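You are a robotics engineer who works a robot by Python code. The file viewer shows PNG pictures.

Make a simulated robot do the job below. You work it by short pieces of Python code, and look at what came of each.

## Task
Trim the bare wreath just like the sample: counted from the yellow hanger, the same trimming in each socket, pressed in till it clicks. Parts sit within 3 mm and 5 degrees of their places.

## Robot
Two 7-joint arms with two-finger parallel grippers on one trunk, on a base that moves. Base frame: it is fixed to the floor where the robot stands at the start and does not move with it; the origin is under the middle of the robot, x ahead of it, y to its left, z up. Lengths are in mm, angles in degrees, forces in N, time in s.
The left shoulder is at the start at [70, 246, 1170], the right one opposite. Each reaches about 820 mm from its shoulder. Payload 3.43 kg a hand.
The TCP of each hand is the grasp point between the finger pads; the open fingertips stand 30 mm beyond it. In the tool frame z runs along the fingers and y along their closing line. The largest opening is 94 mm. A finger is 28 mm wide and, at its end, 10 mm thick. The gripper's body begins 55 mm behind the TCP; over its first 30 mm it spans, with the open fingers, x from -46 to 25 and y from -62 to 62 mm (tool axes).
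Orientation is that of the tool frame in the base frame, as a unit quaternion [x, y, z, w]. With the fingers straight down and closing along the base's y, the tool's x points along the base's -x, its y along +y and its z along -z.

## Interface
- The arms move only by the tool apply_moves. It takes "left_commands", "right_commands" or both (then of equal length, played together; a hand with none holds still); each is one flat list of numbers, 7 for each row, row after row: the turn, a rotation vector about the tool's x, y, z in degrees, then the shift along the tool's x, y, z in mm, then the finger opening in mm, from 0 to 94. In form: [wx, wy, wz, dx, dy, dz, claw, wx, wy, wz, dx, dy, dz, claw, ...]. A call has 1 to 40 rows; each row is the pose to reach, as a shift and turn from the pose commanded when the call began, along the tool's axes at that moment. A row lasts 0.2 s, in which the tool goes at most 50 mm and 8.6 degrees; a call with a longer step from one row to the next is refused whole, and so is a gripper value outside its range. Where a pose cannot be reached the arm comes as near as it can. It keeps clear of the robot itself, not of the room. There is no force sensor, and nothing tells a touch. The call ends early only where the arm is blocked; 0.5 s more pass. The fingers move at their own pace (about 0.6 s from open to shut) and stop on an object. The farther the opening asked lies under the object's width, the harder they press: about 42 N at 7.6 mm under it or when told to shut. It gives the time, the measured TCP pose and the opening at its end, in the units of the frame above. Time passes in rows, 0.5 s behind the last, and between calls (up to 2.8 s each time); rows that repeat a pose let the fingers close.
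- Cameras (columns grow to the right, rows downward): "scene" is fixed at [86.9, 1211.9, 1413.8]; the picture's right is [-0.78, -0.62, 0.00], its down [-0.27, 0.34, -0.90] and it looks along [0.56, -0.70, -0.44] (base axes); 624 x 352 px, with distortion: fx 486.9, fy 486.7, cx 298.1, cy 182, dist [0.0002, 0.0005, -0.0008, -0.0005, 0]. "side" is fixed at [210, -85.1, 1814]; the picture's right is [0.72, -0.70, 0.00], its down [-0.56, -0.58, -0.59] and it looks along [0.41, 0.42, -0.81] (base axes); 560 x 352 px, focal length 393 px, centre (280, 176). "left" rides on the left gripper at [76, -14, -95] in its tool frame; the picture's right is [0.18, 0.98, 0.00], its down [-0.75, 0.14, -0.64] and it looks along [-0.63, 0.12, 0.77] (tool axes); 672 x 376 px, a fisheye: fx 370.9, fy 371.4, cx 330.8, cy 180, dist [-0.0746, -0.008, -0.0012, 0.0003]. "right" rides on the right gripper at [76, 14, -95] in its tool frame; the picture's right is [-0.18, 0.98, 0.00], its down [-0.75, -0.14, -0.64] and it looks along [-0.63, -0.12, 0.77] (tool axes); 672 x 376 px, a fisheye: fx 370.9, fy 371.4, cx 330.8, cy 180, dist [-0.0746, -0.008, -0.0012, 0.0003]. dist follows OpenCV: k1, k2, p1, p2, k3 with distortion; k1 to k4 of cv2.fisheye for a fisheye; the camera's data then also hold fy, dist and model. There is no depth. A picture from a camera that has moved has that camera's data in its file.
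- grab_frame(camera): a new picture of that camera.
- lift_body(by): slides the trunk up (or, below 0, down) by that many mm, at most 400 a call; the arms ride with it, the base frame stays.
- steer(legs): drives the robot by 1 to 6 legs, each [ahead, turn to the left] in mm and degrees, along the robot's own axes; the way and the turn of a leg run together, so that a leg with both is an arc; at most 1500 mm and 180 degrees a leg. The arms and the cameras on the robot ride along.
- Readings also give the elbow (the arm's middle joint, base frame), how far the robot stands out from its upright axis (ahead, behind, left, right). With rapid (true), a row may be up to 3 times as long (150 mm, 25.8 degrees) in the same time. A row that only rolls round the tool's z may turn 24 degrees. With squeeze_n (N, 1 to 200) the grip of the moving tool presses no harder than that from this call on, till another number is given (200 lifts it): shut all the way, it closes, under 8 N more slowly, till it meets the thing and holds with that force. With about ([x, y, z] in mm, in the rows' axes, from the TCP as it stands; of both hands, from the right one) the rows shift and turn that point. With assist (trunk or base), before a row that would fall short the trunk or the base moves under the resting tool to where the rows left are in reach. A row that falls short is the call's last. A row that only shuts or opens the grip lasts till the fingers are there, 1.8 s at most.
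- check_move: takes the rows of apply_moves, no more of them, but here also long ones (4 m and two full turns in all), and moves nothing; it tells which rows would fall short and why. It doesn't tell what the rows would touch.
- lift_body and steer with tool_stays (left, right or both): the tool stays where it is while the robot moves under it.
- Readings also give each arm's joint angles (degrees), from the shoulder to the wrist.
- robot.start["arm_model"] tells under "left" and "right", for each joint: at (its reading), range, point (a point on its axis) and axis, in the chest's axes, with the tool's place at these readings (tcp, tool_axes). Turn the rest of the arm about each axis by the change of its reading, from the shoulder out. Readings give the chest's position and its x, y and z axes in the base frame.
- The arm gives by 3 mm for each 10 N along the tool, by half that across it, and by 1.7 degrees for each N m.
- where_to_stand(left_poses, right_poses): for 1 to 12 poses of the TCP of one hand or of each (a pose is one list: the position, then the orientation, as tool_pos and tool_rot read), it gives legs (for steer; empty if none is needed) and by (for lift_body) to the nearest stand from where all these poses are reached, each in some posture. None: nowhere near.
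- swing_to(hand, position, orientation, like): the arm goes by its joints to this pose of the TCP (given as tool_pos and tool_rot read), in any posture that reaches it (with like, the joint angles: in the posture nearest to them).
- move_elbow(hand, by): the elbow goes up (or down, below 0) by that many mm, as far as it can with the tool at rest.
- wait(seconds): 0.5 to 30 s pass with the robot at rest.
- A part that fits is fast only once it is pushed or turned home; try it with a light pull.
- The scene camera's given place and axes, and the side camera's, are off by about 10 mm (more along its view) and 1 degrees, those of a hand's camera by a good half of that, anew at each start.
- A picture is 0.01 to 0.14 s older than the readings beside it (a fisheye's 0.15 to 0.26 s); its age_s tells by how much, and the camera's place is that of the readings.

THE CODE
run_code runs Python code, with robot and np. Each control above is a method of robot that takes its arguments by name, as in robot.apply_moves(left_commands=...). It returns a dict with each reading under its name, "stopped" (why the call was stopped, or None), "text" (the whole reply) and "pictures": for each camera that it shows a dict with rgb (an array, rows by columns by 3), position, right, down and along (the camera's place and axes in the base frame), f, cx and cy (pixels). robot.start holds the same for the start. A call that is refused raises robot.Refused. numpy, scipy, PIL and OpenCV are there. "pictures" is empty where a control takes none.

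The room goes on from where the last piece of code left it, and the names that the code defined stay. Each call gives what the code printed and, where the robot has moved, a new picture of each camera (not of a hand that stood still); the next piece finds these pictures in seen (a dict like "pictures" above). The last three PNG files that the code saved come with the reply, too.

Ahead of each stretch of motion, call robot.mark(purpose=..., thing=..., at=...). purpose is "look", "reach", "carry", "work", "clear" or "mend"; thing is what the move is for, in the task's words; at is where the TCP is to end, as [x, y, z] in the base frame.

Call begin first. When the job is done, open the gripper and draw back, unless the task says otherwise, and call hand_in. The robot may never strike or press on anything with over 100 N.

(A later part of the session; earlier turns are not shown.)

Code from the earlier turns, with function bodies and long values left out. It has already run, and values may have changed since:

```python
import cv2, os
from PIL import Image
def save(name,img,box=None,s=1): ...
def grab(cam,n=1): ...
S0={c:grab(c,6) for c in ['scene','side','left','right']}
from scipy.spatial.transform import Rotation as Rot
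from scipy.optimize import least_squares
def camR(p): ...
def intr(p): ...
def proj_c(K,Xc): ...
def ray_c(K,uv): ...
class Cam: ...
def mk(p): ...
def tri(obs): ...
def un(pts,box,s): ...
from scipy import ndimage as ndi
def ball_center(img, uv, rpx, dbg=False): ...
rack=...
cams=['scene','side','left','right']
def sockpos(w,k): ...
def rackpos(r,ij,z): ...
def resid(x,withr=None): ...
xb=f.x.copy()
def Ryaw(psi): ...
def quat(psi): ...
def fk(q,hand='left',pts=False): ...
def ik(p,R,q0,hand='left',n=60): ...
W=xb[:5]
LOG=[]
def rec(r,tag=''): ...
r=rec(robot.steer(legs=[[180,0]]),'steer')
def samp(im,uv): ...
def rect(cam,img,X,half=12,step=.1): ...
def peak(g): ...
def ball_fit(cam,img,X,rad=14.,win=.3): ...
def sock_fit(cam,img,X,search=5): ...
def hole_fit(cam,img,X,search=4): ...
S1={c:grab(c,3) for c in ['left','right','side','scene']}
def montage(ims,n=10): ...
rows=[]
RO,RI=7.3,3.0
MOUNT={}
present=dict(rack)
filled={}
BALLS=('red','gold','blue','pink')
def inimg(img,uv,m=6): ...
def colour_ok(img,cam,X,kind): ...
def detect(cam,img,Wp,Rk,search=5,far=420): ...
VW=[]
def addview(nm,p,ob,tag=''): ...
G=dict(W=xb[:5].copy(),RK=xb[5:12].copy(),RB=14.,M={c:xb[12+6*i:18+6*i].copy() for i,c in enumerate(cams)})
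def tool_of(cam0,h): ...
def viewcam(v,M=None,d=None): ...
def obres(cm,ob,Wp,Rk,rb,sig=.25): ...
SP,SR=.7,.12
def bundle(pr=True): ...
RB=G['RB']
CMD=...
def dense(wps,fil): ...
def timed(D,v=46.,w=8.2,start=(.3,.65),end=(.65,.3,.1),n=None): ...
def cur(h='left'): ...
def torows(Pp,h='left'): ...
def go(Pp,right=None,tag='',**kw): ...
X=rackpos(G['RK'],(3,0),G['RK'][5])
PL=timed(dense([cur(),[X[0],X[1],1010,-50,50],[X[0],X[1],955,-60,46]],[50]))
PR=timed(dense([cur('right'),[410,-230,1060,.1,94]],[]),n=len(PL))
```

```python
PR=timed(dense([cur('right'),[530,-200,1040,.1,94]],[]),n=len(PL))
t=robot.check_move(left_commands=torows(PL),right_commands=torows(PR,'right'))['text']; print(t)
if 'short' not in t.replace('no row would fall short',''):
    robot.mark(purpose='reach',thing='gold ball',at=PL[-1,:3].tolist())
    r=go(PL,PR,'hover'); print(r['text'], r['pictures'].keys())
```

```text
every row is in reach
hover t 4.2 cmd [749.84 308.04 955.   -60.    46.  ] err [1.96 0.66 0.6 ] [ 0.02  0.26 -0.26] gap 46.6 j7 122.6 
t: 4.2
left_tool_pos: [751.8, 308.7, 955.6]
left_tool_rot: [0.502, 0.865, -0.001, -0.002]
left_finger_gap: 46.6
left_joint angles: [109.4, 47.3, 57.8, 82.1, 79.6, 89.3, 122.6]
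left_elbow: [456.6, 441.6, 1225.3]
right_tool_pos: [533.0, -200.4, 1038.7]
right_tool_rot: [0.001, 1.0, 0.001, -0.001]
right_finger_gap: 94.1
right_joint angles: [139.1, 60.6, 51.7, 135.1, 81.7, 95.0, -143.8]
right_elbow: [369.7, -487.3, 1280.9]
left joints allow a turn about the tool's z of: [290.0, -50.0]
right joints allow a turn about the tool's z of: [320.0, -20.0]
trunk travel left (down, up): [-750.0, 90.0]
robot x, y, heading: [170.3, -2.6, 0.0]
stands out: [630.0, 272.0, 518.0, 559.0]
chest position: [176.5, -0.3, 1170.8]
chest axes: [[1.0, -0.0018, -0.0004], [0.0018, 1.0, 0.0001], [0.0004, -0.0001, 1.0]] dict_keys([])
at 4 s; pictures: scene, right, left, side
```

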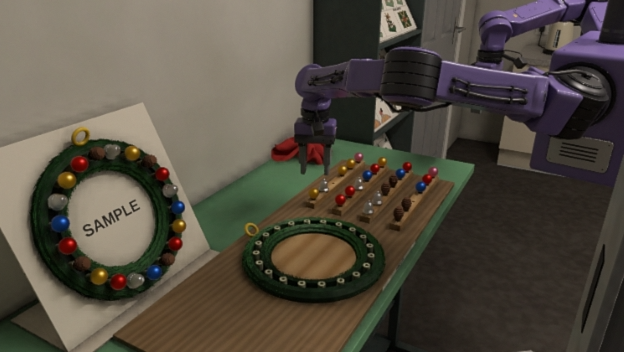

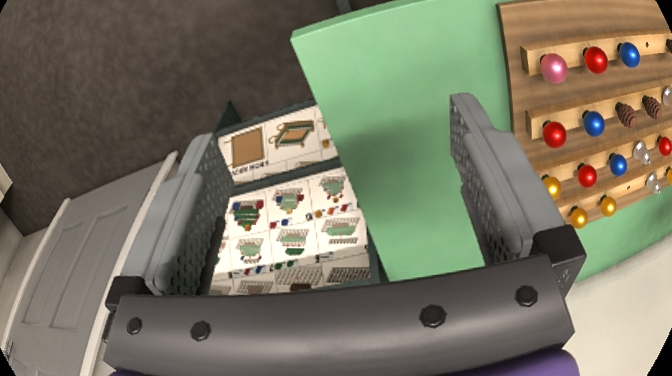

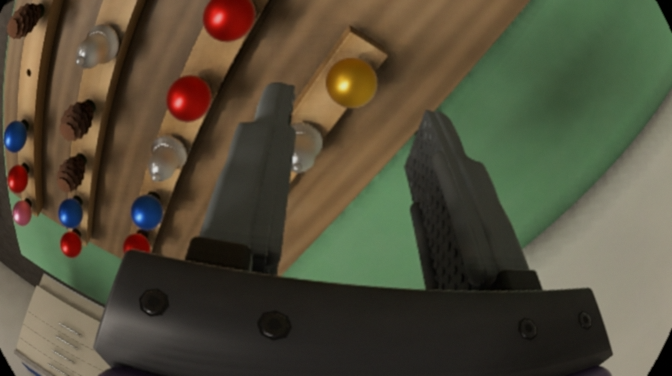

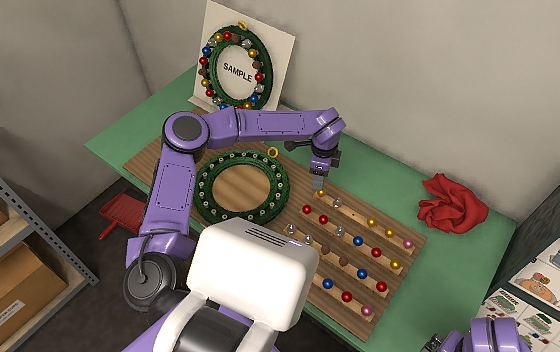

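```python
def draw(v,name,s=2):
    cm=viewcam(v); im=cv2.resize(v['img'],None,fx=s,fy=s,interpolation=cv2.INTER_CUBIC)
    P_=lambda uv:tuple(np.round(((np.array(uv)+.5)*s-.5)*16).astype(int))
    for o in v['ob']:
        X=sockpos(G['W'],o[1]) if o[0]=='s' else rackpos(G['RK'],o[1],G['RK'][5 if o[0]=='b' else 6])
        cv2.circle(im,P_(o[2]),5*16,(0,255,255),1,cv2.LINE_AA,4); cv2.circle(im,P_(cm.proj(X)[0]),16,(255,0,255),-1,cv2.LINE_AA,4)
    Image.fromarray(im).save(name); return im
def pnp(v):
    def res(d):
        e=obres(viewcam(v,None,d),v['ob'],G['W'],G['RK'],G['RB']); return np.r_[d[:3]/1.2,d[3:]/.15,np.sign(e)*np.sqrt(4*np.log1p(e*e/4))]
    v['d']=least_squares(res,v['d']).x
def look(h='left',tag='',n=1,search=6,p=None):
    p=grab(h,n) if p is None else p
    addview(h,p,[],tag); v=VW[-1]
    v['ob']=detect(viewcam(v),v['img'],G['W'],G['RK'],search); pnp(v)
    v['ob']=detect(viewcam(v),v['img'],G['W'],G['RK'],2); pnp(v); return v
v=look('left','hover7',2); vr=look('right','park',2)
print([(o[1]) for o in v['ob']])
bundle(False); RB=G['RB']
for v_ in VW[-2:]: v_['ob']=detect(viewcam(v_),v_['img'],G['W'],G['RK'],2)
bundle(); RB=G['RB']; draw(v,'a.png');
print(tool_of(v['c0'],'left')[0], rackpos(G['RK'],(3,0),G['RK'][5]))
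save('b.png',v['img'],(200,20,520,300),4)
```

```text
[]
W [612.5  498.45 857.45 120.12   8.7 ] [1.36 1.42 3.65 0.39 0.17]
RK [538.35 269.47   8.61  75.03  56.07 867.23 849.56] [1.   1.04 0.17 0.25 0.18 3.64 3.67] RB 13.218416177450253
scene [11.47 -7.96 15.68  0.98 -0.55  0.18] [3.76 3.66 4.14 0.09 0.17 0.12]
side [ 8.74 -8.29 -9.55  0.67 -0.3   0.21] [3.14 3.32 3.7  0.13 0.16 0.15]
left [-9.04  0.2   6.71 -0.22  0.44 -0.6 ] [1.21 2.44 2.73 0.11 0.14 0.15]
right [ 0.05  0.56  0.4   0.25 -0.13 -0.47] [1.58 2.58 2.82 0.13 0.15 0.16]
scene 0 23 [0. 0. 0. 0. 0. 0.] 0.65
side 0 26 [0. 0. 0. 0. 0. 0.] 0.35
left 0 23 [-2.35 -0.19  1.06  0.12  0.05 -0.09] 0.49
right 0 1 [ 0.27  0.08  0.36  0.02 -0.08  0.  ] 0.2
side 1 26 [0. 0. 0. 0. 0. 0.] 0.36
left 1 22 [ 2.61  0.33 -1.85  0.1   0.04 -0.06] 0.64
right 1 12 [ 1.06 -0.58 -0.82 -0.17  0.1  -0.07] 0.69
left hover7 3 [-0.31 -0.    0.72 -0.19  0.14  0.2 ] 0.97
right park 10 [-1.32  0.5   0.47  0.14 -0.01  0.08] 0.58
[752.8  308.78 955.18] [760.91 303.19 867.23]
at 4 s; pictures: a.png, b.png
```

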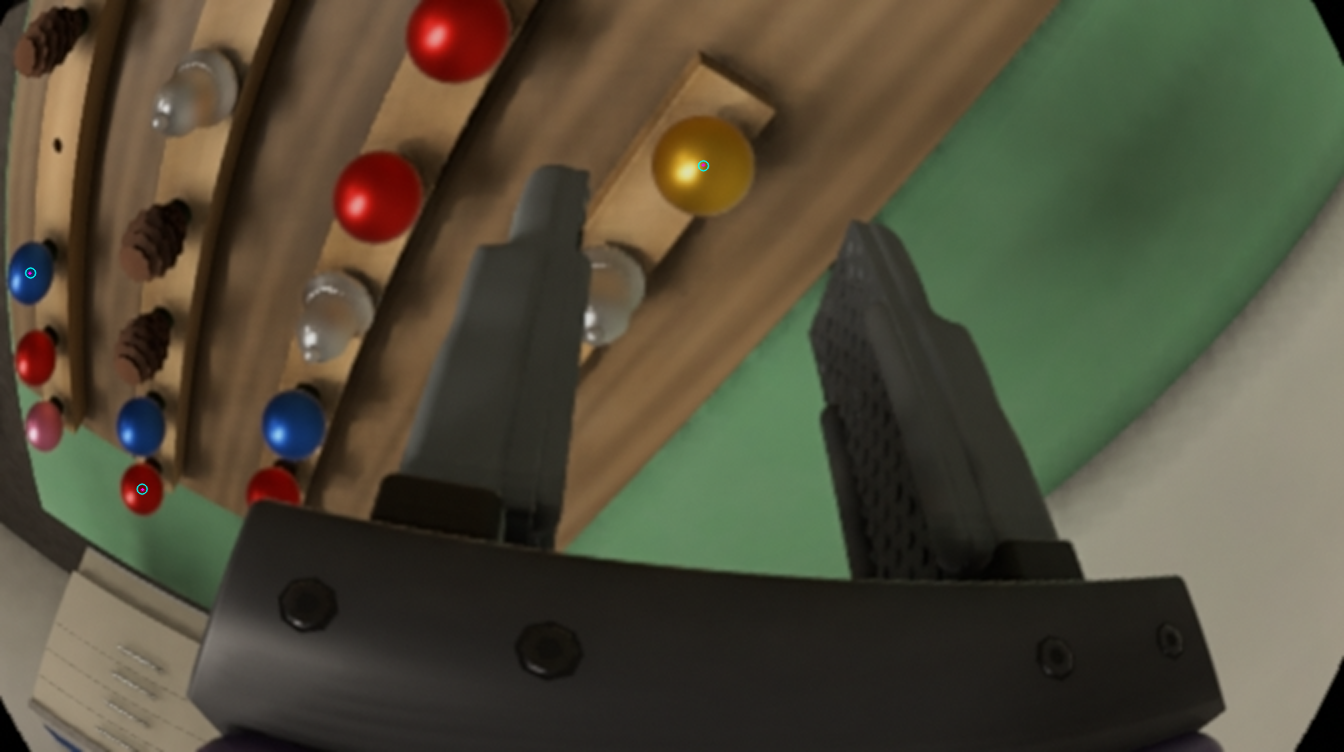

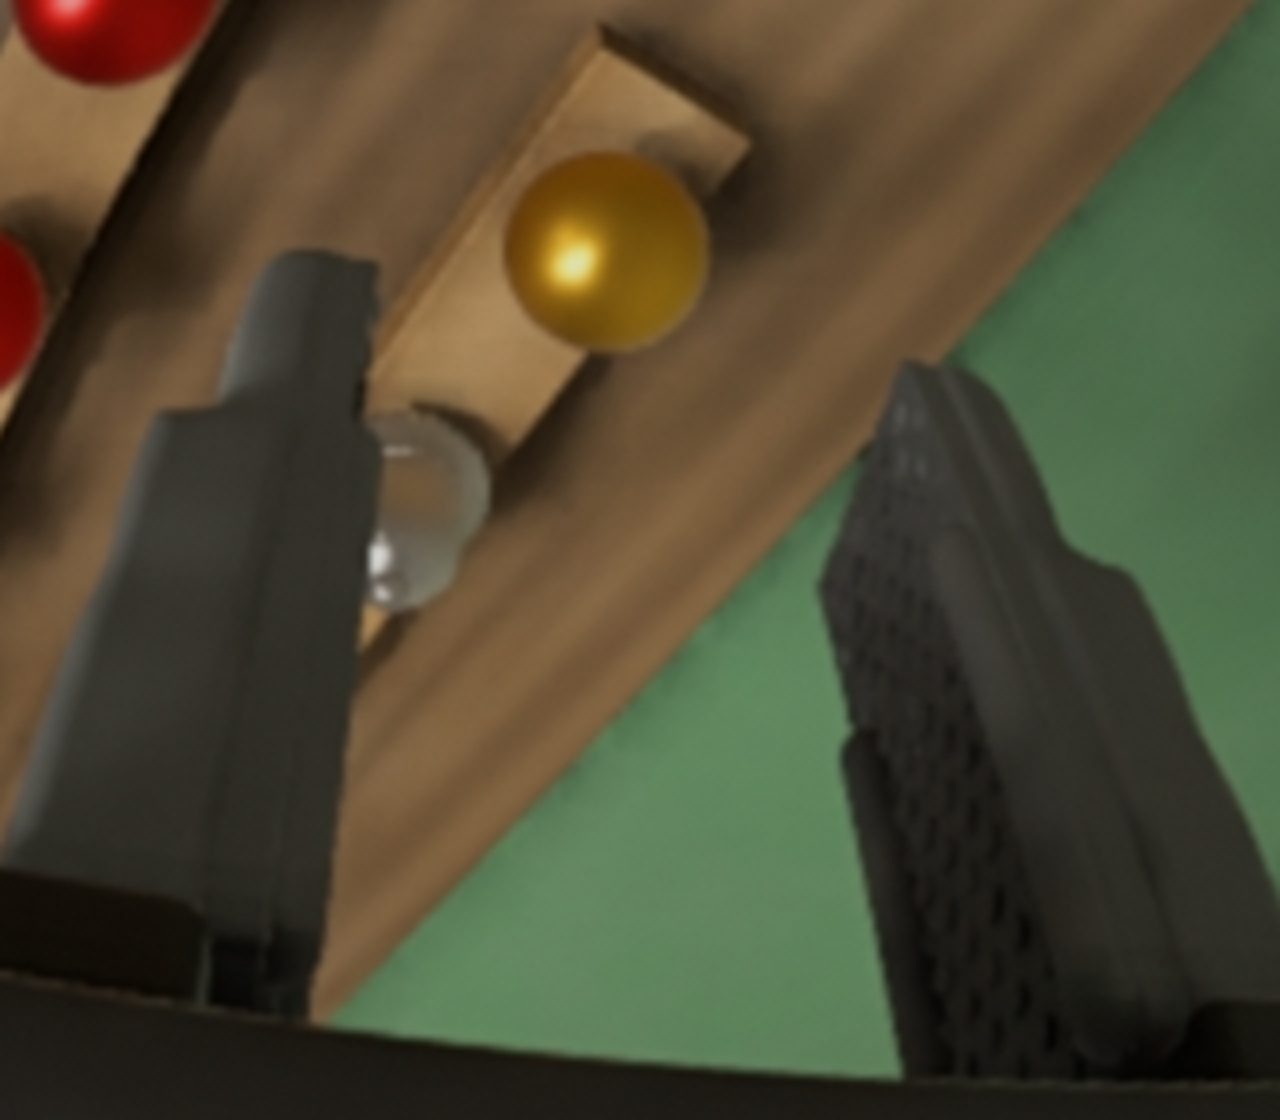

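```python
seeds={(2,0):(458,32),(2,1):(377,196),(3,0):(703,166),(2,3):(293,424),(1,4):(141,425),(1,5):(142,489),(0,3):(30,273),(0,4):(36,357),(0,5):(44,425)}
cm=viewcam(v); ob=[]
for k,uv in seeds.items():
    uv=un([uv],(0,0),2)[0]; X=rackpos(G['RK'],k,G['RK'][5]); D=np.linalg.norm(X-cm.C); u2,al,q=ball_fit(cm,v['img'],cm.C+cm.ray(uv)[0]*D,13.2,.25)
    print(k,uv,u2,cm.proj(X)[0],round(D*np.sin(al),2),round(q,2))
    if q>.6: ob.append(('b',k,u2,al))
ob.append(('h',(0,2),un([(57.5,145.5)],(0,0),2)[0])); v['ob']=ob
SP=1.0
bundle(); RB=G['RB']
def toolcam(h='left'): return Cam(intr(robot.start['pictures'][h]),*MOUNT[h]).mod(G['M'][h])
tc=toolcam(); print('cam in tool',tc.C)
for g,pts in [(46.6,{(14,-1):un([(378,265)],(200,20),4)[0],(14,1):un([(905,362)],(200,20),4)[0],(-14,1):un([(820,588)],(200,20),4)[0]}),(93.8,{(14,1):un([(878,412)],(260,20),4)[0],(-14,1):un([(783,622)],(260,20),4)[0],(14,-1):un([(915,230)],(0,20),4)[0]})]:
    for (x,s),uv in pts.items(): print(g,x,s,uv,tc.proj([x,s*g/2,30])[0],tc.onz(uv,30)[0])
print(tool_of(v['c0'],'left')[0]+v['d'][:3], rackpos(G['RK'],(3,0),G['RK'][5]))
```

```text
(2, 0) [228.75  15.75] [229.14  15.77] [226.49  14.75] 13.63 0.51
(2, 1) [188.25  97.75] [188.74  98.25] [186.68  98.12] 13.5 0.71
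(3, 0) [351.25  82.75] [351.19  82.43] [351.21  82.01] 13.56 0.92
(2, 3) [146.25 211.75] [147.15 212.36] [145.95 212.54] 14.03 0.53
(1, 4) [ 70.25 212.25] [ 70.11 212.93] [ 70.02 213.05] 13.3 0.6
(1, 5) [ 70.75 244.25] [ 70.6  244.07] [ 70.79 244.38] 13.07 0.71
(0, 3) [ 14.75 136.25] [ 14.8  136.01] [ 14.42 136.1 ] 13.39 0.69
(0, 4) [ 17.75 178.25] [ 17.24 178.5 ] [ 17.32 178.62] 13.42 0.72
(0, 5) [ 21.75 212.25] [ 21.66 212.58] [ 21.95 212.53] 13.46 0.68
W [612.95 499.11 856.2  120.56   8.62] [1.66 1.76 3.74 0.46 0.2 ]
RK [538.28 269.42   8.54  75.26  56.22 865.98 848.19] [1.28 1.31 0.19 0.29 0.21 3.73 3.76] RB 13.29411685995959
scene [ 9.54 -7.36 12.41  0.97 -0.48  0.22] [4.21 3.75 4.7  0.09 0.19 0.12]
side [  8.25  -7.75 -11.88   0.69  -0.26   0.27] [3.27 3.37 4.   0.13 0.17 0.17]
left [-9.18  0.49  6.5  -0.14  0.5  -0.52] [1.5  2.53 2.8  0.1  0.15 0.16]
right [-0.84 -0.33  0.24  0.25 -0.18 -0.42] [1.87 2.71 2.91 0.13 0.16 0.17]
scene 0 23 [0. 0. 0. 0. 0. 0.] 0.65
side 0 26 [0. 0. 0. 0. 0. 0.] 0.36
left 0 23 [-2.77 -0.13  0.85  0.09 -0.03 -0.12] 0.46
right 0 1 [ 0.26  0.34  0.4   0.02 -0.04  0.02] 0.09
side 1 26 [0. 0. 0. 0. 0. 0.] 0.37
left 1 22 [ 3.32  0.36 -2.23  0.04  0.05 -0.11] 0.58
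right 1 12 [ 1.42 -0.65 -1.15 -0.12  0.1  -0.04] 0.65
left hover7 7 [-0.61  0.03  1.23 -0.08  0.09  0.27] 1.01
right park 10 [-1.69  0.27  0.74  0.08 -0.05  0.03] 0.51
cam in tool [ 69.82 -22.16 -90.31]
46.6 14 -1 [294.12  85.88] [295.44  79.64] [ 11.44 -23.38  30.  ]
46.6 14 1 [425.88 110.12] [419.2 103.8] [12.02 26.75 30.  ]
46.6 -14 1 [404.62 166.62] [397.5  161.85] [-15.76  27.07  30.  ]
93.8 14 1 [479.12 122.62] [472.59 117.07] [12.34 50.83 30.  ]
93.8 -14 1 [455.38 175.12] [447.77 170.98] [-15.43  51.4   30.  ]
93.8 14 -1 [228.38  77.12] [231.27  70.63] [ 11.23 -47.79  30.  ]
[752.19 308.81 956.41] [761.56 302.96 865.98]
at 4 s; pictures: none, as the robot has not moved
```

```python
FING=[(46.6,1,-1,un([(378,265)],(200,20),4)[0]),(46.6,1,1,un([(905,362)],(200,20),4)[0]),(46.6,-1,1,un([(820,588)],(200,20),4)[0]),(93.8,1,1,un([(878,412)],(260,20),4)[0]),(93.8,-1,1,un([(783,622)],(260,20),4)[0]),(93.8,1,-1,un([(915,230)],(0,20),4)[0])]
G['F']=np.array([13.3,1.,29.3]); KL=intr(robot.start['pictures']['left']); EXTRA=[]
def rob(e): return np.sign(e)*np.sqrt(4*np.log1p(e*e/4))
def bundle(pr=True,last=4):
    hv=[v for v in VW if v['cam'] in MOUNT]
    x0=np.concatenate([G['W'],G['RK'],[G['RB']]]+[G['M'][c] for c in cams]+[G['F']]+[v['d'] for v in hv])
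    def glob(x):
        out=[]
        for i,c in enumerate(cams):
            p=x[13+6*i:19+6*i]; s=1 if i<2 else .55; out+=[p[:3]/(10*s),p[3:]/s]
        F=x[37:40]; out.append((F-[13.5,.5,29.3])/[1,1,.7]); tc=Cam(KL,*MOUNT['left']).mod(x[25:31])
        for g,a,s,uv in FING: out.append((tc.proj([a*F[0],s*(g/2+F[1]),F[2]])[0]-uv)/1.)
        for fn in EXTRA: out.append(fn(tc,x))
        return np.concatenate(out)
    idx={};n=40
    for i,v in enumerate(VW):
        if v['cam'] in MOUNT: idx[i]=n; n+=6
    def vres(i,x):
        v=VW[i]; d=x[idx[i]:idx[i]+6] if i in idx else np.zeros(6); out=[]
        if i in idx: out+=[d/(np.array([8,8,1,SR,SR,.5]) if v['tag']=='0' else np.array([SP,SP,SP,SR,SR,SR]))]
        out.append(rob(obres(viewcam(v,x[13+6*cams.index(v['cam']):][:6],d),v['ob'],x[:5],x[5:12],x[12]))); return np.concatenate(out)
    def res(x): return np.concatenate([glob(x)]+[vres(i,x) for i in range(len(VW))])
    def jac(x):
        bl=[]
        for fn,cols in [(glob,range(40))]+[((lambda x,i=i:vres(i,x)),list(range(13))+list(range(13+6*cams.index(v['cam']),19+6*cams.index(v['cam'])))+(list(range(idx[i],idx[i]+6)) if i in idx else [])) for i,v in enumerate(VW)]:
            e=fn(x); J=np.zeros((len(e),len(x)))
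            for c in cols: y=x.copy(); y[c]+=1e-4; J[:,c]=(fn(y)-e)/1e-4
            bl.append(J)
        return np.vstack(bl)
    f=least_squares(res,x0,jac,x_scale='jac',max_nfev=30,ftol=1e-6); x=f.x
    G['W'],G['RK'],G['RB'],G['F']=x[:5],x[5:12],x[12],x[37:40]
    for i,c in enumerate(cams): G['M'][c]=x[13+6*i:19+6*i]
    for i in idx: VW[i]['d']=x[idx[i]:idx[i]+6]
    sd_=np.sqrt(np.diag(np.linalg.inv(f.jac.T@f.jac)))
    if pr:
        print('W',G['W'],sd_[:5]); print('RK',G['RK'],sd_[5:12],'RB',round(G['RB'],2),'F',G['F'])
        print('left mount',G['M']['left'],sd_[25:31],toolcam().C)
        for v in VW[-last:]: e=obres(viewcam(v),v['ob'],G['W'],G['RK'],G['RB']); print(v['cam'],v['tag'],len(v['ob']),v['d'],round(np.std(e),2))
bundle(last=9); RB=G['RB']; cm=viewcam(v)
for o in v['ob']:
    X=rackpos(G['RK'],o[1],G['RK'][5 if o[0]=='b' else 6]); print(o[1],cm.proj(X)[0]-o[2], round(np.linalg.norm(X-cm.C)*np.sin(o[3]),2) if o[0]=='b' else '')
print(tool_of(v['c0'],'left')[0]+v['d'][:3], rackpos(G['RK'],(3,0),G['RK'][5]))
```

```text
W [612.2  499.93 849.8  121.81   8.35] [1.13 1.01 1.96 0.51 0.18]
RK [535.72 268.21   8.29  76.04  56.8  859.62 841.62] [1.03 0.93 0.18 0.32 0.24 1.91 1.97] RB 13.43 F [13.24  0.88 29.2 ]
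left mount [-10.01  -1.42   9.3   -0.13   0.4   -0.33] [0.37 0.56 1.42 0.1  0.14 0.14] [ 69.34 -22.91 -86.94]
scene 0 23 [0. 0. 0. 0. 0. 0.] 0.64
side 0 26 [0. 0. 0. 0. 0. 0.] 0.36
left 0 23 [-7.3   0.97  1.15  0.05 -0.1  -0.18] 0.43
right 0 1 [ 0.04  2.45  0.02  0.   -0.    0.05] 0.03
side 1 26 [0. 0. 0. 0. 0. 0.] 0.37
left 1 22 [ 1.28  0.52 -1.75  0.02  0.11 -0.15] 0.55
right 1 12 [ 1.55  0.27 -0.97 -0.09  0.09 -0.02] 0.66
left hover7 7 [-0.94 -0.18  0.55 -0.06  0.06  0.26] 0.98
right park 10 [-1.73 -0.49  0.82  0.07 -0.07  0.02] 0.54
(2, 1) [-0.84 -0.12] 13.77
(3, 0) [ 0.09 -0.14] 13.89
(1, 5) [0.19 0.33] 13.25
(0, 3) [0.01 0.  ] 13.58
(0, 4) [0.21 0.11] 13.6
(0, 5) [0.21 0.04] 13.64
(0, 2) [-0.23 -0.19] 
[751.86 308.6  955.73] [761.47 301.1  859.62]
at 4 s; pictures: none, as the robot has not moved
```

```python
def truepose(v):
    T,Rt=tool_of(v['c0'],v['cam']); dR=Rot.from_rotvec(np.radians(v['d'][3:])).as_matrix(); return T+v['d'][:3],dR@Rt
T,Rt=truepose(v); off=T-CMD['left']['p']; X=rackpos(G['RK'],(3,0),G['RK'][5]); tgt=X+[0,0,22]-off
robot.mark(purpose='reach',thing='gold ball',at=tgt.tolist())
PL=timed(dense([cur(),[tgt[0],tgt[1],925,-60,46],[*tgt,-60,46]],[20]),v=30,start=(.5,),end=(.6,.25)); print(PL)
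r=go(PL,tag='down')
v=look('left','grasp7',2,8); print([(o[1]) for o in v['ob']],v['d']); draw(v,'a.png')
```

```text
[[753.21 305.41 944.49 -60.    46.  ]
 [758.24 301.49 922.77 -60.    46.  ]
 [759.45 300.55 900.17 -60.    46.  ]
 [759.45 300.55 886.56 -60.    46.  ]
 [759.45 300.55 880.89 -60.    46.  ]]
down t 5.8 cmd [759.45 300.55 880.89 -60.    46.  ] err [ 3.45 -0.15  0.21] [ 0.06  0.1  -0.16] gap 46.6 j7 125.7 
[(2, 0), (3, 0)] [ 0.51  0.93 -2.94  0.01 -0.04 -0.01]
at 6 s; pictures: scene, left, side, a.png
```

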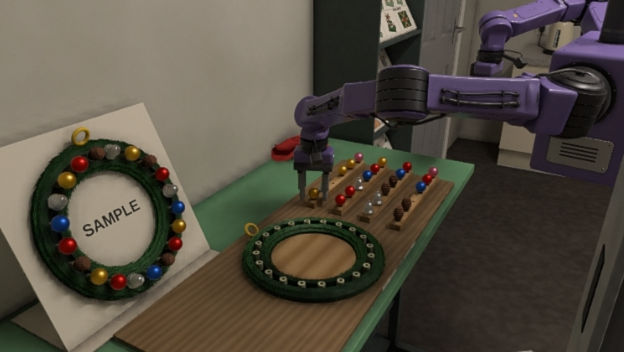

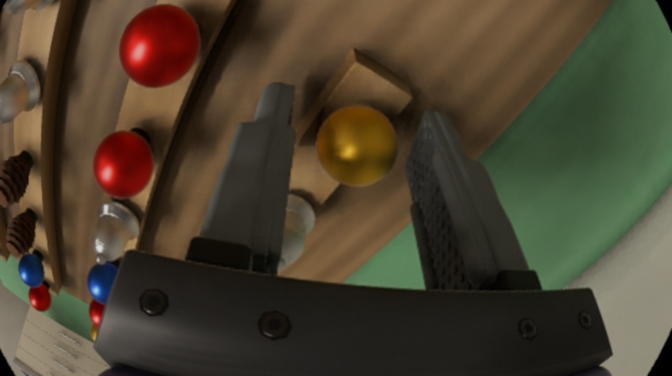

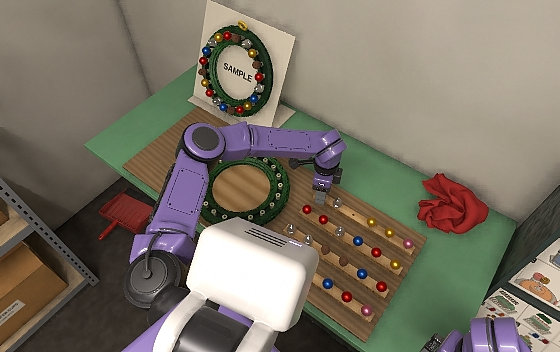

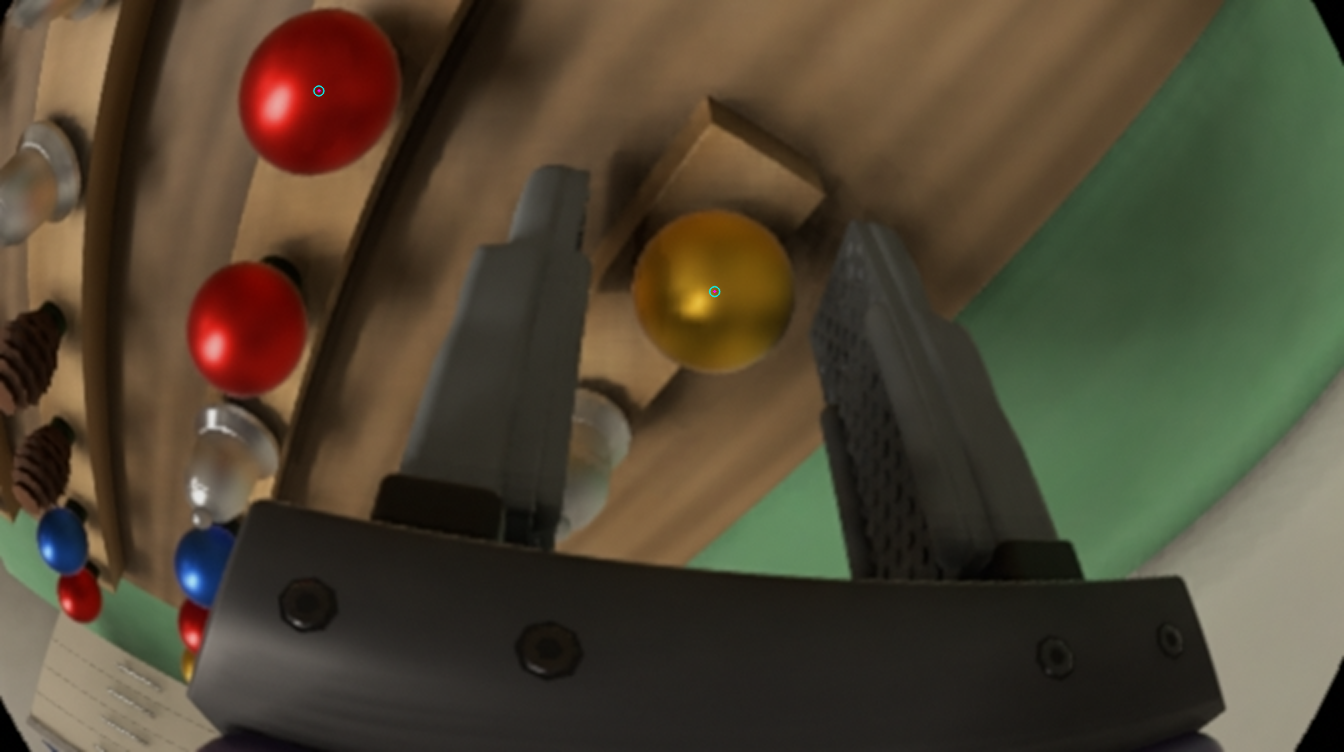

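```python
CH={'red':[1,-1.3,0],'blue':[-.55,0,1],'gold':[.5,.6,-1.9],'pink':[.4,-1.3,1]}
def ball_fit(cam,img,X,rad=14.,win=.3,kind='red',mask=None):
    im=ndi.gaussian_filter(img.astype(float)@np.array(CH[kind]),.6); d=X-cam.C; D=np.linalg.norm(d); d=d/D; al=np.arcsin(rad/D)
    A=np.linspace(0,2*np.pi,72,endpoint=False); px=cam.K['f']; tol=max(.45,.018*al*px)
    for it in range(4):
        e1=np.cross(d,[0,.3,1]); e1/=np.linalg.norm(e1); e2=np.cross(d,e1); w=win if it<2 else max(.12,2/(al*px))
        rr=np.linspace(1-w,1+w,41)*al; u=np.cos(A)[:,None]*e1+np.sin(A)[:,None]*e2
        V=np.cos(rr)[None,:,None]*d+np.sin(rr)[None,:,None]*u[:,None,:]; uv=cam.proj(cam.C+V.reshape(-1,3)).reshape(72,41,2)
        g=ndi.gaussian_filter1d(-np.gradient(samp(im,uv),axis=1),1.5,axis=1)
        j,b=peak(g); r_=np.interp(j,np.arange(41),rr); m=(b>.25*np.median(b))&(uv[:,20,0]>1)&(uv[:,20,1]>1)&(uv[:,20,0]<img.shape[1]-2)
        if m.sum()<20: return cam.proj(cam.C+d)[0],al,0
        f=least_squares(lambda p:((r_-p[2]-p[0]*np.cos(A)-p[1]*np.sin(A))*px)[m],[0,0,al],loss='cauchy',f_scale=tol/2,x_scale=.001)
        d=d+f.x[0]*e1+f.x[1]*e2; d/=np.linalg.norm(d)
        if it>0: al=f.x[2]
    return cam.proj(cam.C+d)[0],al,np.sum(abs(f.fun)<tol)/72
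def detect(cam,img,Wp,Rk,search=5,far=420):
    ob=[]
    for k in range(20):
        if k in filled: continue
        X=sockpos(Wp,k)
        if not inimg(img,cam.proj(X)[0],10) or (X-cam.C)@cam.R[:,2]<10: continue
        if cam.K['model']=='fisheye' and np.linalg.norm(X-cam.C)>far+120: continue
        uv,s_,rr,q=sock_fit(cam,img,X,search)
        if s_>.68 and q>.5 and 6.5<rr[1]<8.3 and inimg(img,uv,8): ob.append(('s',k,uv))
    for i in range(4):
        for j in range(6):
            k=(i,j); X=rackpos(Rk,k,Rk[5])
            if not inimg(img,cam.proj(X)[0],4) or (X-cam.C)@cam.R[:,2]<10: continue
            if present.get(k) in BALLS:
                uv,al,q=ball_fit(cam,img,X,RB,.5 if search>3 else .3,present[k]); D=np.linalg.norm(X-cam.C); Xn=cam.C+cam.ray(uv)[0]*D
                if q>.6 and abs(D*np.sin(al)/RB-1)<.12 and colour_ok(img,cam,Xn,present[k])>.85 and inimg(img,uv,al*cam.K['f']*.6): ob.append(('b',k,uv,al))
            elif k not in present:
                X=rackpos(Rk,k,Rk[6]); uv,s_=hole_fit(cam,img,X,search)
                if s_>.75 and inimg(img,uv,8): ob.append(('h',k,uv))
    return ob
for rep in range(2):
    for v_ in VW: v_['ob']=detect(viewcam(v_),v_['img'],G['W'],G['RK'],3 if v_ is not v else 5)
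    bundle(rep==1,10); RB=G['RB']
for v_ in (VW[-3],v):
  cm=viewcam(v_)
  for o in v_['ob']:
    X=rackpos(G['RK'],o[1],G['RK'][5 if o[0]=='b' else 6]); print(o[1],cm.proj(X)[0]-o[2], round(np.linalg.norm(X-cm.C)*np.sin(o[3]),2) if o[0]=='b' else '')
T,Rt=truepose(v); X=rackpos(G['RK'],(3,0),G['RK'][5]); print(T,X,Rt.T@(X-T))
o=[o for o in v['ob'] if o[1]==(3,0)][0]; tc=toolcam(); print('from size',tc.C+tc.ray(o[2])[0]*G['RB']/np.sin(o[3]))
save('a.png',grab('scene',3)['rgb'],(280,150,370,225),12)
```

```text
W [612.02 499.05 851.64 121.29   8.37] [1.04 0.88 1.7  0.43 0.18]
RK [535.96 268.38   8.31  75.66  56.53 862.   843.7 ] [0.92 0.86 0.18 0.27 0.2  1.63 1.68] RB 13.22 F [13.28  0.96 29.21]
left mount [-10.07  -1.41   8.98  -0.13   0.4   -0.32] [0.37 0.56 1.39 0.1  0.14 0.14] [ 69.52 -23.   -87.19]
scene 0 27 [0. 0. 0. 0. 0. 0.] 0.52
side 0 27 [0. 0. 0. 0. 0. 0.] 0.55
left 0 23 [-6.25  0.72  1.33  0.03 -0.09 -0.16] 0.55
right 0 2 [-0.14  1.82  0.37  0.01 -0.03  0.01] 0.61
side 1 24 [0. 0. 0. 0. 0. 0.] 0.49
left 1 21 [ 1.37  0.25 -1.49  0.    0.1  -0.14] 0.64
right 1 11 [ 1.79  0.07 -1.47 -0.09  0.08 -0.02] 0.53
left hover7 6 [-1.25 -0.5   1.73 -0.04  0.06  0.27] 0.75
right park 9 [-1.94 -0.22  1.01  0.07 -0.04  0.02] 0.99
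left grasp7 3 [ 0.17  0.55 -1.63 -0.   -0.02 -0.02] 1.49
(0, 2) [-0.1   0.04] 
(0, 4) [ 0.25 -0.07] 13.08
(1, 5) [0.3  0.24] 13.2
(2, 0) [-0.59 -0.55] 13.32
(2, 1) [-0.54  0.08] 13.31
(3, 0) [0.52 0.03] 13.29
(2, 0) [ 0.06 -0.3 ] 13.63
(2, 1) [-0.17  0.09] 13.51
(3, 0) [0.23 0.03] 13.45
[760.67 300.62 879.36] [760.54 301.2  862.  ] [ 0.58  0.21 17.36]
from size [ 1.77 -0.27 15.55]
at 6 s; pictures: a.png
```

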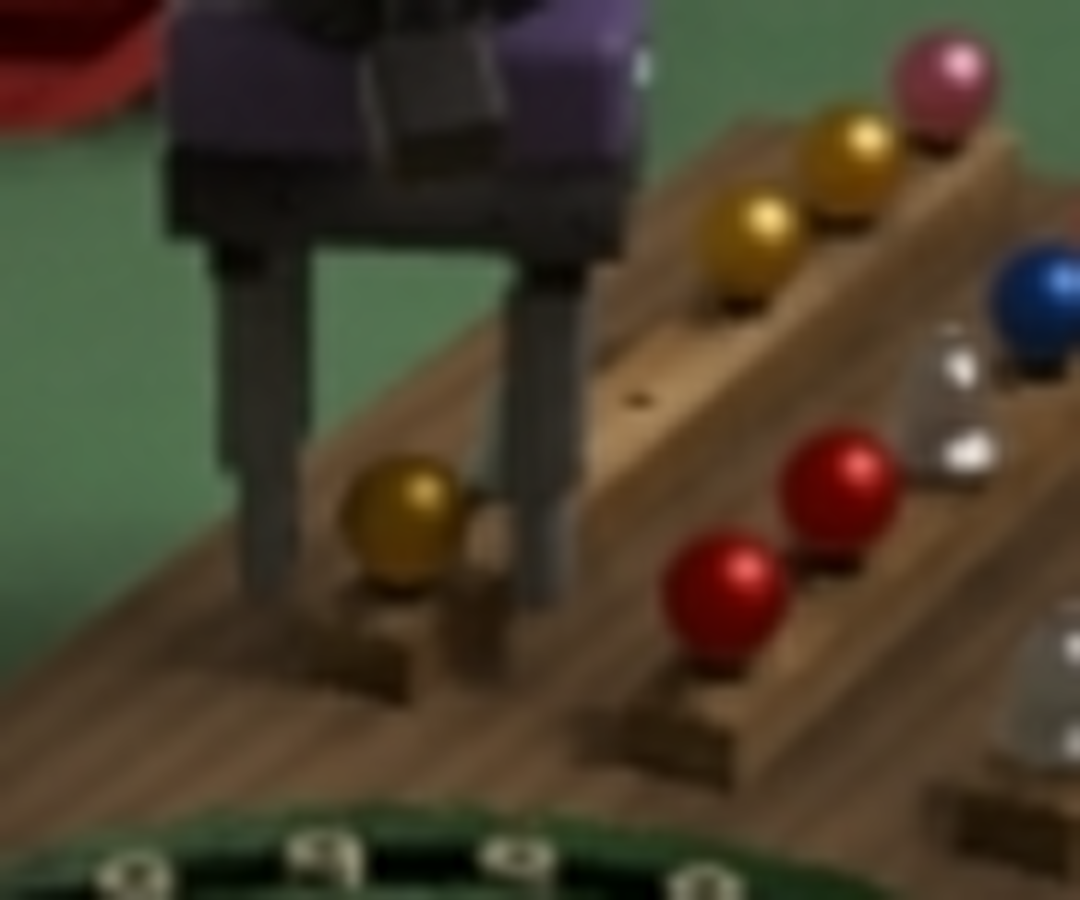

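```python
c=cur(); c[4]=0
r=go([c],tag='close',squeeze_n=25)
p=grab('left',2); tc=toolcam()
def held_ball(p,kind,X0=(0,0,18)):
    tc=toolcam(); uv,al,q=ball_fit(tc,p['rgb'],np.array(X0,float),13.5,.3,kind); return uv,al,q,tc.C+tc.ray(uv)[0]*13.45/np.sin(al)
print(o,held_ball(p,'gold'))
save('a.png',p['rgb'],(200,20,520,300),4)
```

```text
close t 6.7 cmd [759.45 300.55 880.89 -60.     0.  ] err [ 3.75 -0.05  0.41] [ 0.06  0.1  -0.16] gap 26.2 j7 125.7 
('b', (3, 0), array([356.52, 145.19]), np.float64(0.10580926833522629)) (array([356.11, 146.18]), np.float64(0.10644558398871008), np.float64(0.75), array([ 0.68, -0.09, 16.56]))
at 7 s; pictures: scene, left, side, a.png
```

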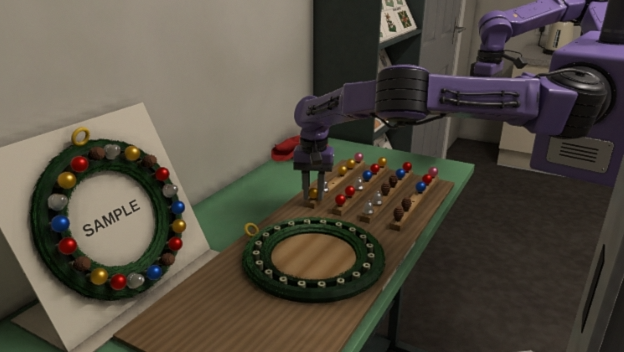

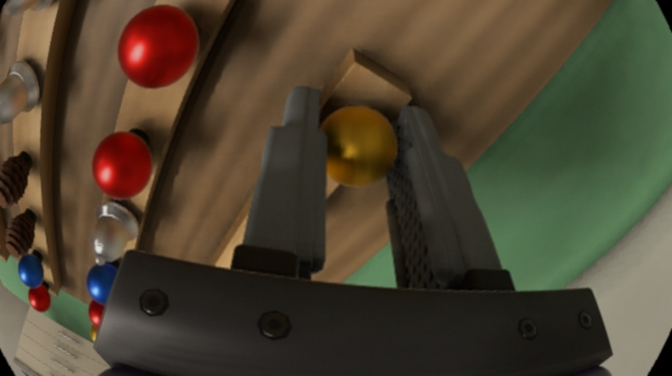

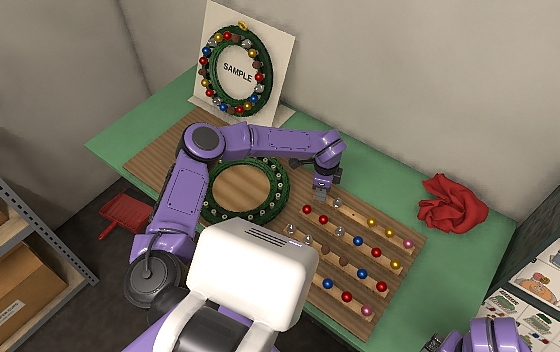

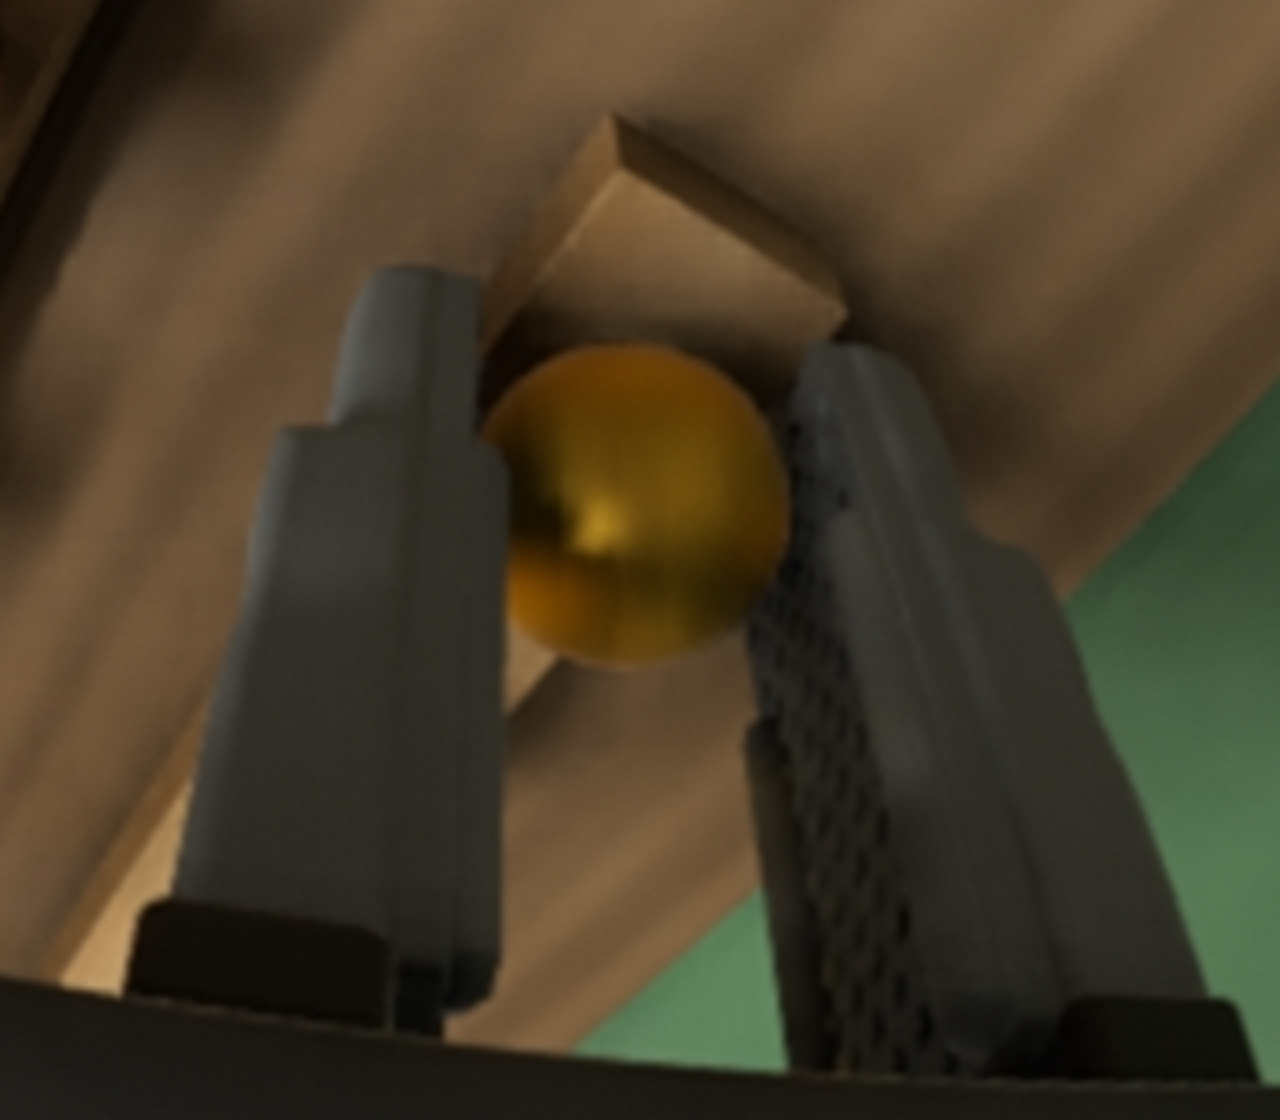

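```python
def sockyaw(k):
    ps=(G['W'][4]-18*k-90)%180-180
    return ps-180 if ps>-20 else ps
print([round(sockyaw(k)) for k in range(20)])
k=7; S=sockpos(G['W'],k); off=np.array([2.0,0.,0.]); c=cur(); ps=sockyaw(k)
tgt=S-off+[0,0,75]
PL=timed(dense([c,[c[0],c[1],968,c[3],0],[tgt[0],tgt[1],968,ps,0],[*tgt,ps,0]],[(45,45),(45,25)]),start=(.2,.5,.8)); print(PL)
t=robot.check_move(left_commands=torows(PL))['text']; print(t)
if t.startswith('every row'):
    robot.mark(purpose='carry',thing='gold ball',at=tgt.tolist())
    r=go(PL,tag='carry'); present.pop((3,0))
    v=look('left','over7',2,6); print([(o[1]) for o in v['ob']],v['d']); draw(v,'a.png'); print(held_ball(dict(rgb=v['img']),'gold'))
    save('b.png',grab('scene',3)['rgb'],(290,170,400,260),10)
```

```text
[-82, -100, -118, -136, -154, -172, -190, -28, -46, -64, -82, -100, -118, -136, -154, -172, -190, -28, -46, -64]
[[759.45 300.55 889.48 -60.     0.  ]
 [759.45 300.55 910.95 -60.     0.  ]
 [756.15 302.01 944.87 -59.48   0.  ]
 [725.43 315.61 967.62 -54.65   0.  ]
 [686.18 332.98 968.   -48.47   0.  ]
 [646.91 350.36 968.   -42.29   0.  ]
 [607.65 367.74 968.   -36.11   0.  ]
 [568.76 384.96 964.07 -30.     0.  ]
 [553.78 391.59 943.81 -27.64   0.  ]
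 [553.76 391.6  930.93 -27.63   0.  ]
 [553.76 391.6  926.64 -27.63   0.  ]]
every row is in reach
carry t 9.3 cmd [553.76 391.6  926.64 -27.63   0.  ] err [2.54 0.4  0.36] [ 0.2  -0.17 -0.38] gap 26.2 j7 151.1 
[0, 1, 5, 7, 8, 14, 15, 16, 17, 18, 19, (0, 2)] [-2.43 -0.72  1.53 -0.08  0.02 -0.14]
(array([357.62, 146.6 ]), np.float64(0.10664625093259011), np.float64(0.6944444444444444), array([ 0.82,  0.39, 16.25]))
at 9 s; pictures: scene, left, side, a.png, b.png
```

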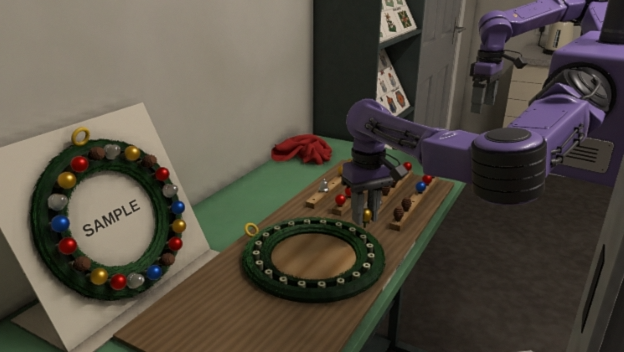

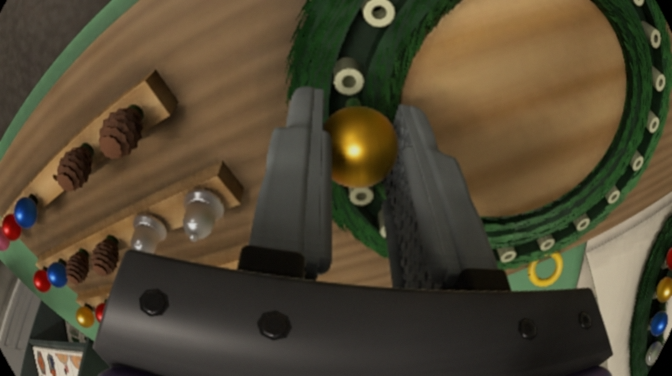

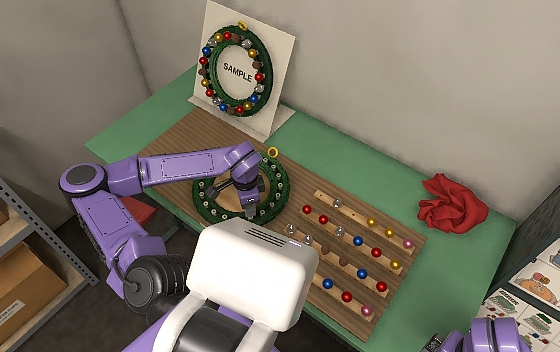

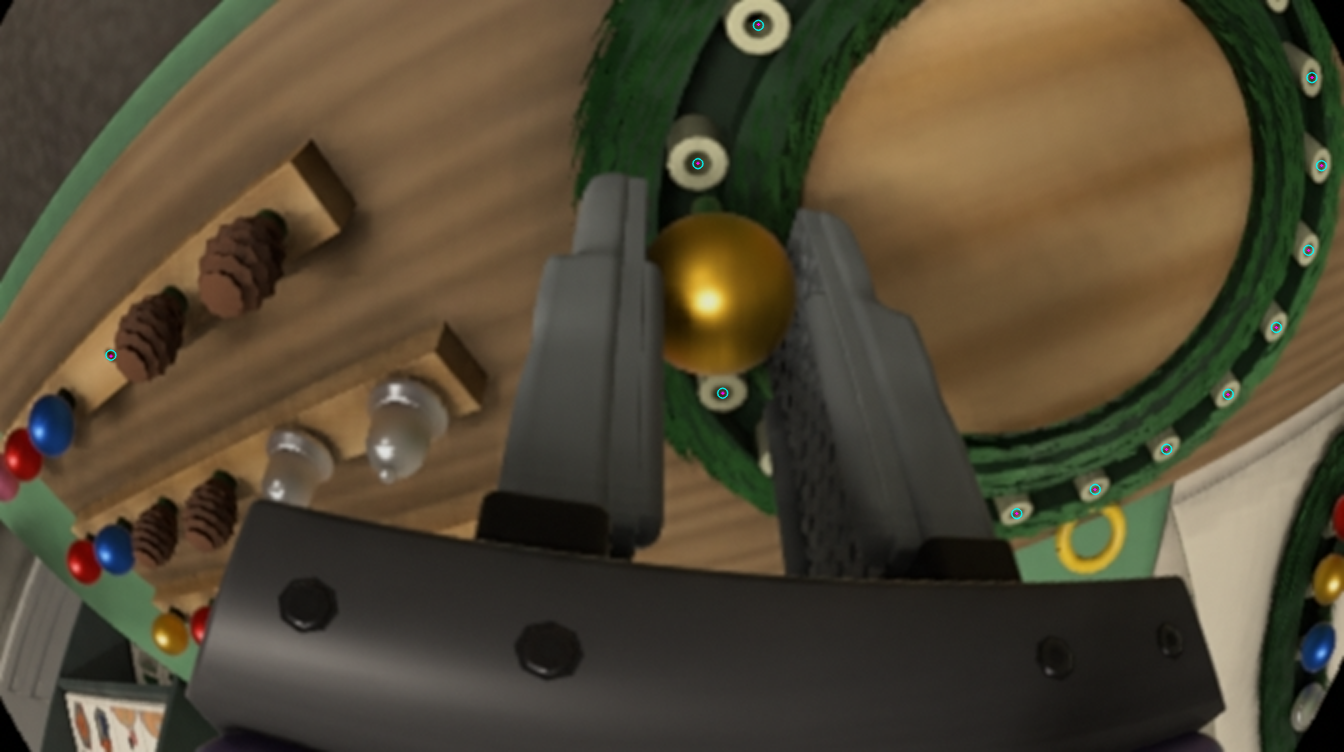

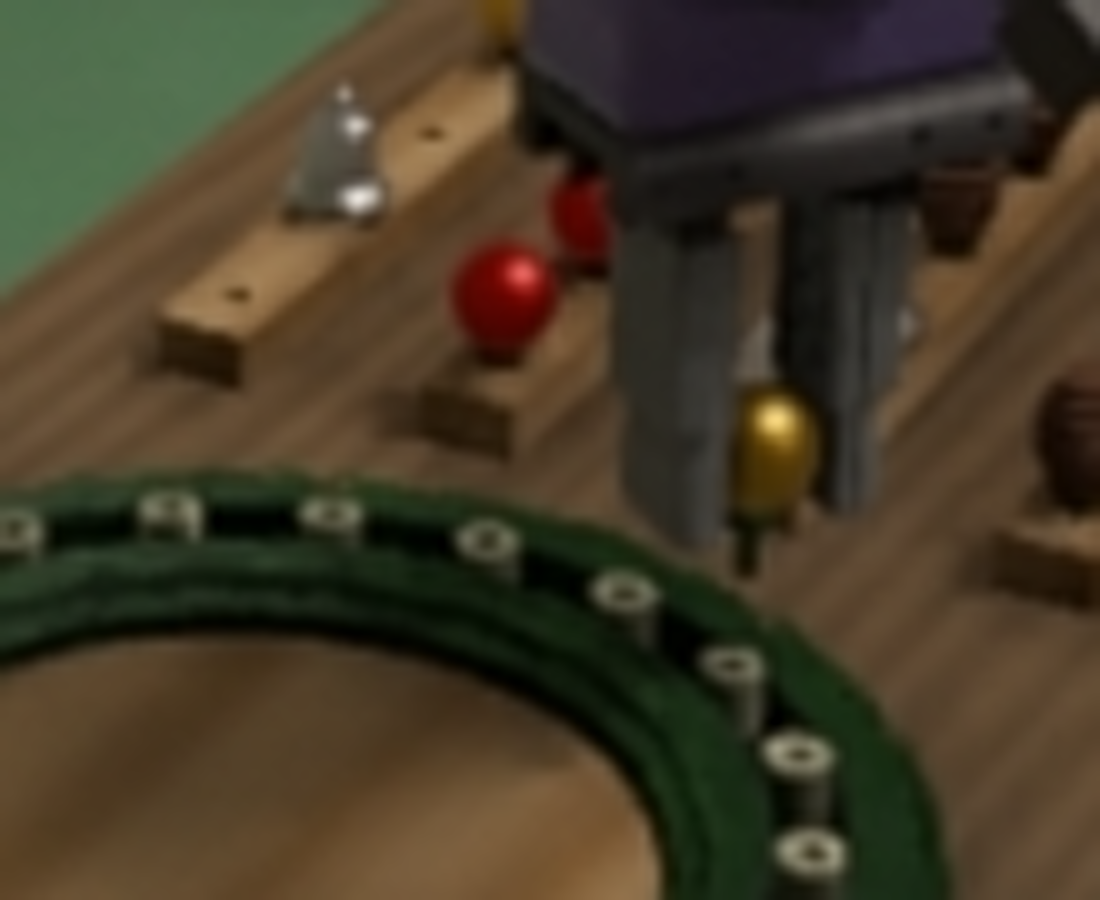

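```python
bundle(True,4); RB=G['RB']
v['ob']=detect(viewcam(v),v['img'],G['W'],G['RK'],2); pnp(v); cm=viewcam(v)
for o in v['ob']:
    X=sockpos(G['W'],o[1]) if o[0]=='s' else rackpos(G['RK'],o[1],G['RK'][5 if o[0]=='b' else 6]); print(o[1],cm.proj(X)[0]-o[2], sock_fit(cm,v['img'],X,0)[2] if o[0]=='s' else '')
T,Rt=truepose(v); print('T',T,Rot.from_matrix(Rt@Ryaw(CMD['left']['yaw']).T).as_rotvec(degrees=True),'socket in tool',Rt.T@(sockpos(G['W'],7)-T))
p=grab('left',5); hb=held_ball(p,'gold'); print(hb)
g=np.clip(255*(p['rgb']/255.)**.6,0,255).astype(np.uint8); save('a.png',g,(320,60,385,125),16)
ps_=grab('scene',8); g2=np.clip(255*(ps_['rgb']/255.)**.6,0,255).astype(np.uint8); save('b.png',g2,(345,200,385,245),24)
tc=toolcam(); B=hb[3]
for L in (30,33,36): print(L,tc.proj(B+[0,0,L]), viewcam(VW[0]).proj(T+Rt@(B+[0,0,L])))
print(viewcam(VW[0]).proj(T+Rt@B))
```

```text
W [612.71 499.19 851.82 121.16   8.33] [0.97 0.72 1.56 0.37 0.16]
RK [536.4  268.87   8.25  75.6   56.46 862.23 843.87] [0.83 0.72 0.16 0.24 0.17 1.52 1.55] RB 13.2 F [13.34  1.02 29.2 ]
left mount [-9.92 -1.46  8.65 -0.16  0.33 -0.26] [0.34 0.54 1.38 0.08 0.12 0.13] [ 69.8  -22.91 -87.41]
left hover7 6 [-0.8  -0.45  1.51 -0.03  0.04  0.29] 0.77
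right park 9 [-2.05 -0.16  1.06  0.07 -0.03  0.02] 1.0
left grasp7 3 [ 0.65  0.59 -1.75  0.   -0.02 -0.01] 1.52
left over7 12 [-1.52 -0.47  1.28 -0.05  0.03 -0.09] 0.35
0 [-0.13  0.08] [2.99 7.44]
1 [-0.03 -0.05] [3.01 7.36]
5 [0.08 0.  ] [3.12 7.2 ]
7 [ 0.01 -0.1 ] [3.28 7.12]
8 [ 0.02 -0.31] [3.25 7.1 ]
14 [ 0.08 -0.05] [3.08 7.37]
15 [0.07 0.01] [3.06 7.39]
16 [ 0.05 -0.01] [2.99 7.42]
17 [0.01 0.01] [2.87 7.47]
18 [-0.14  0.12] [2.83 7.46]
19 [-0.11  0.  ] [2.94 7.47]
(0, 2) [0.05 0.23] 
T [554.72 392.24 926.37] [ 0.06 -0.21 -0.52] socket in tool [-1.48  0.31 74.56]
(array([357.56, 146.58]), np.float64(0.10663935083154331), np.float64(0.6944444444444444), array([ 1.  ,  0.32, 16.01]))
30 [[352.91 104.76]] [[363.98 225.28]]
33 [[352.52 101.36]] [[363.9  226.47]]
36 [[352.14  98.09]] [[363.83 227.66]]
[[364.72 213.17]]
at 9 s; pictures: a.png, b.png
```

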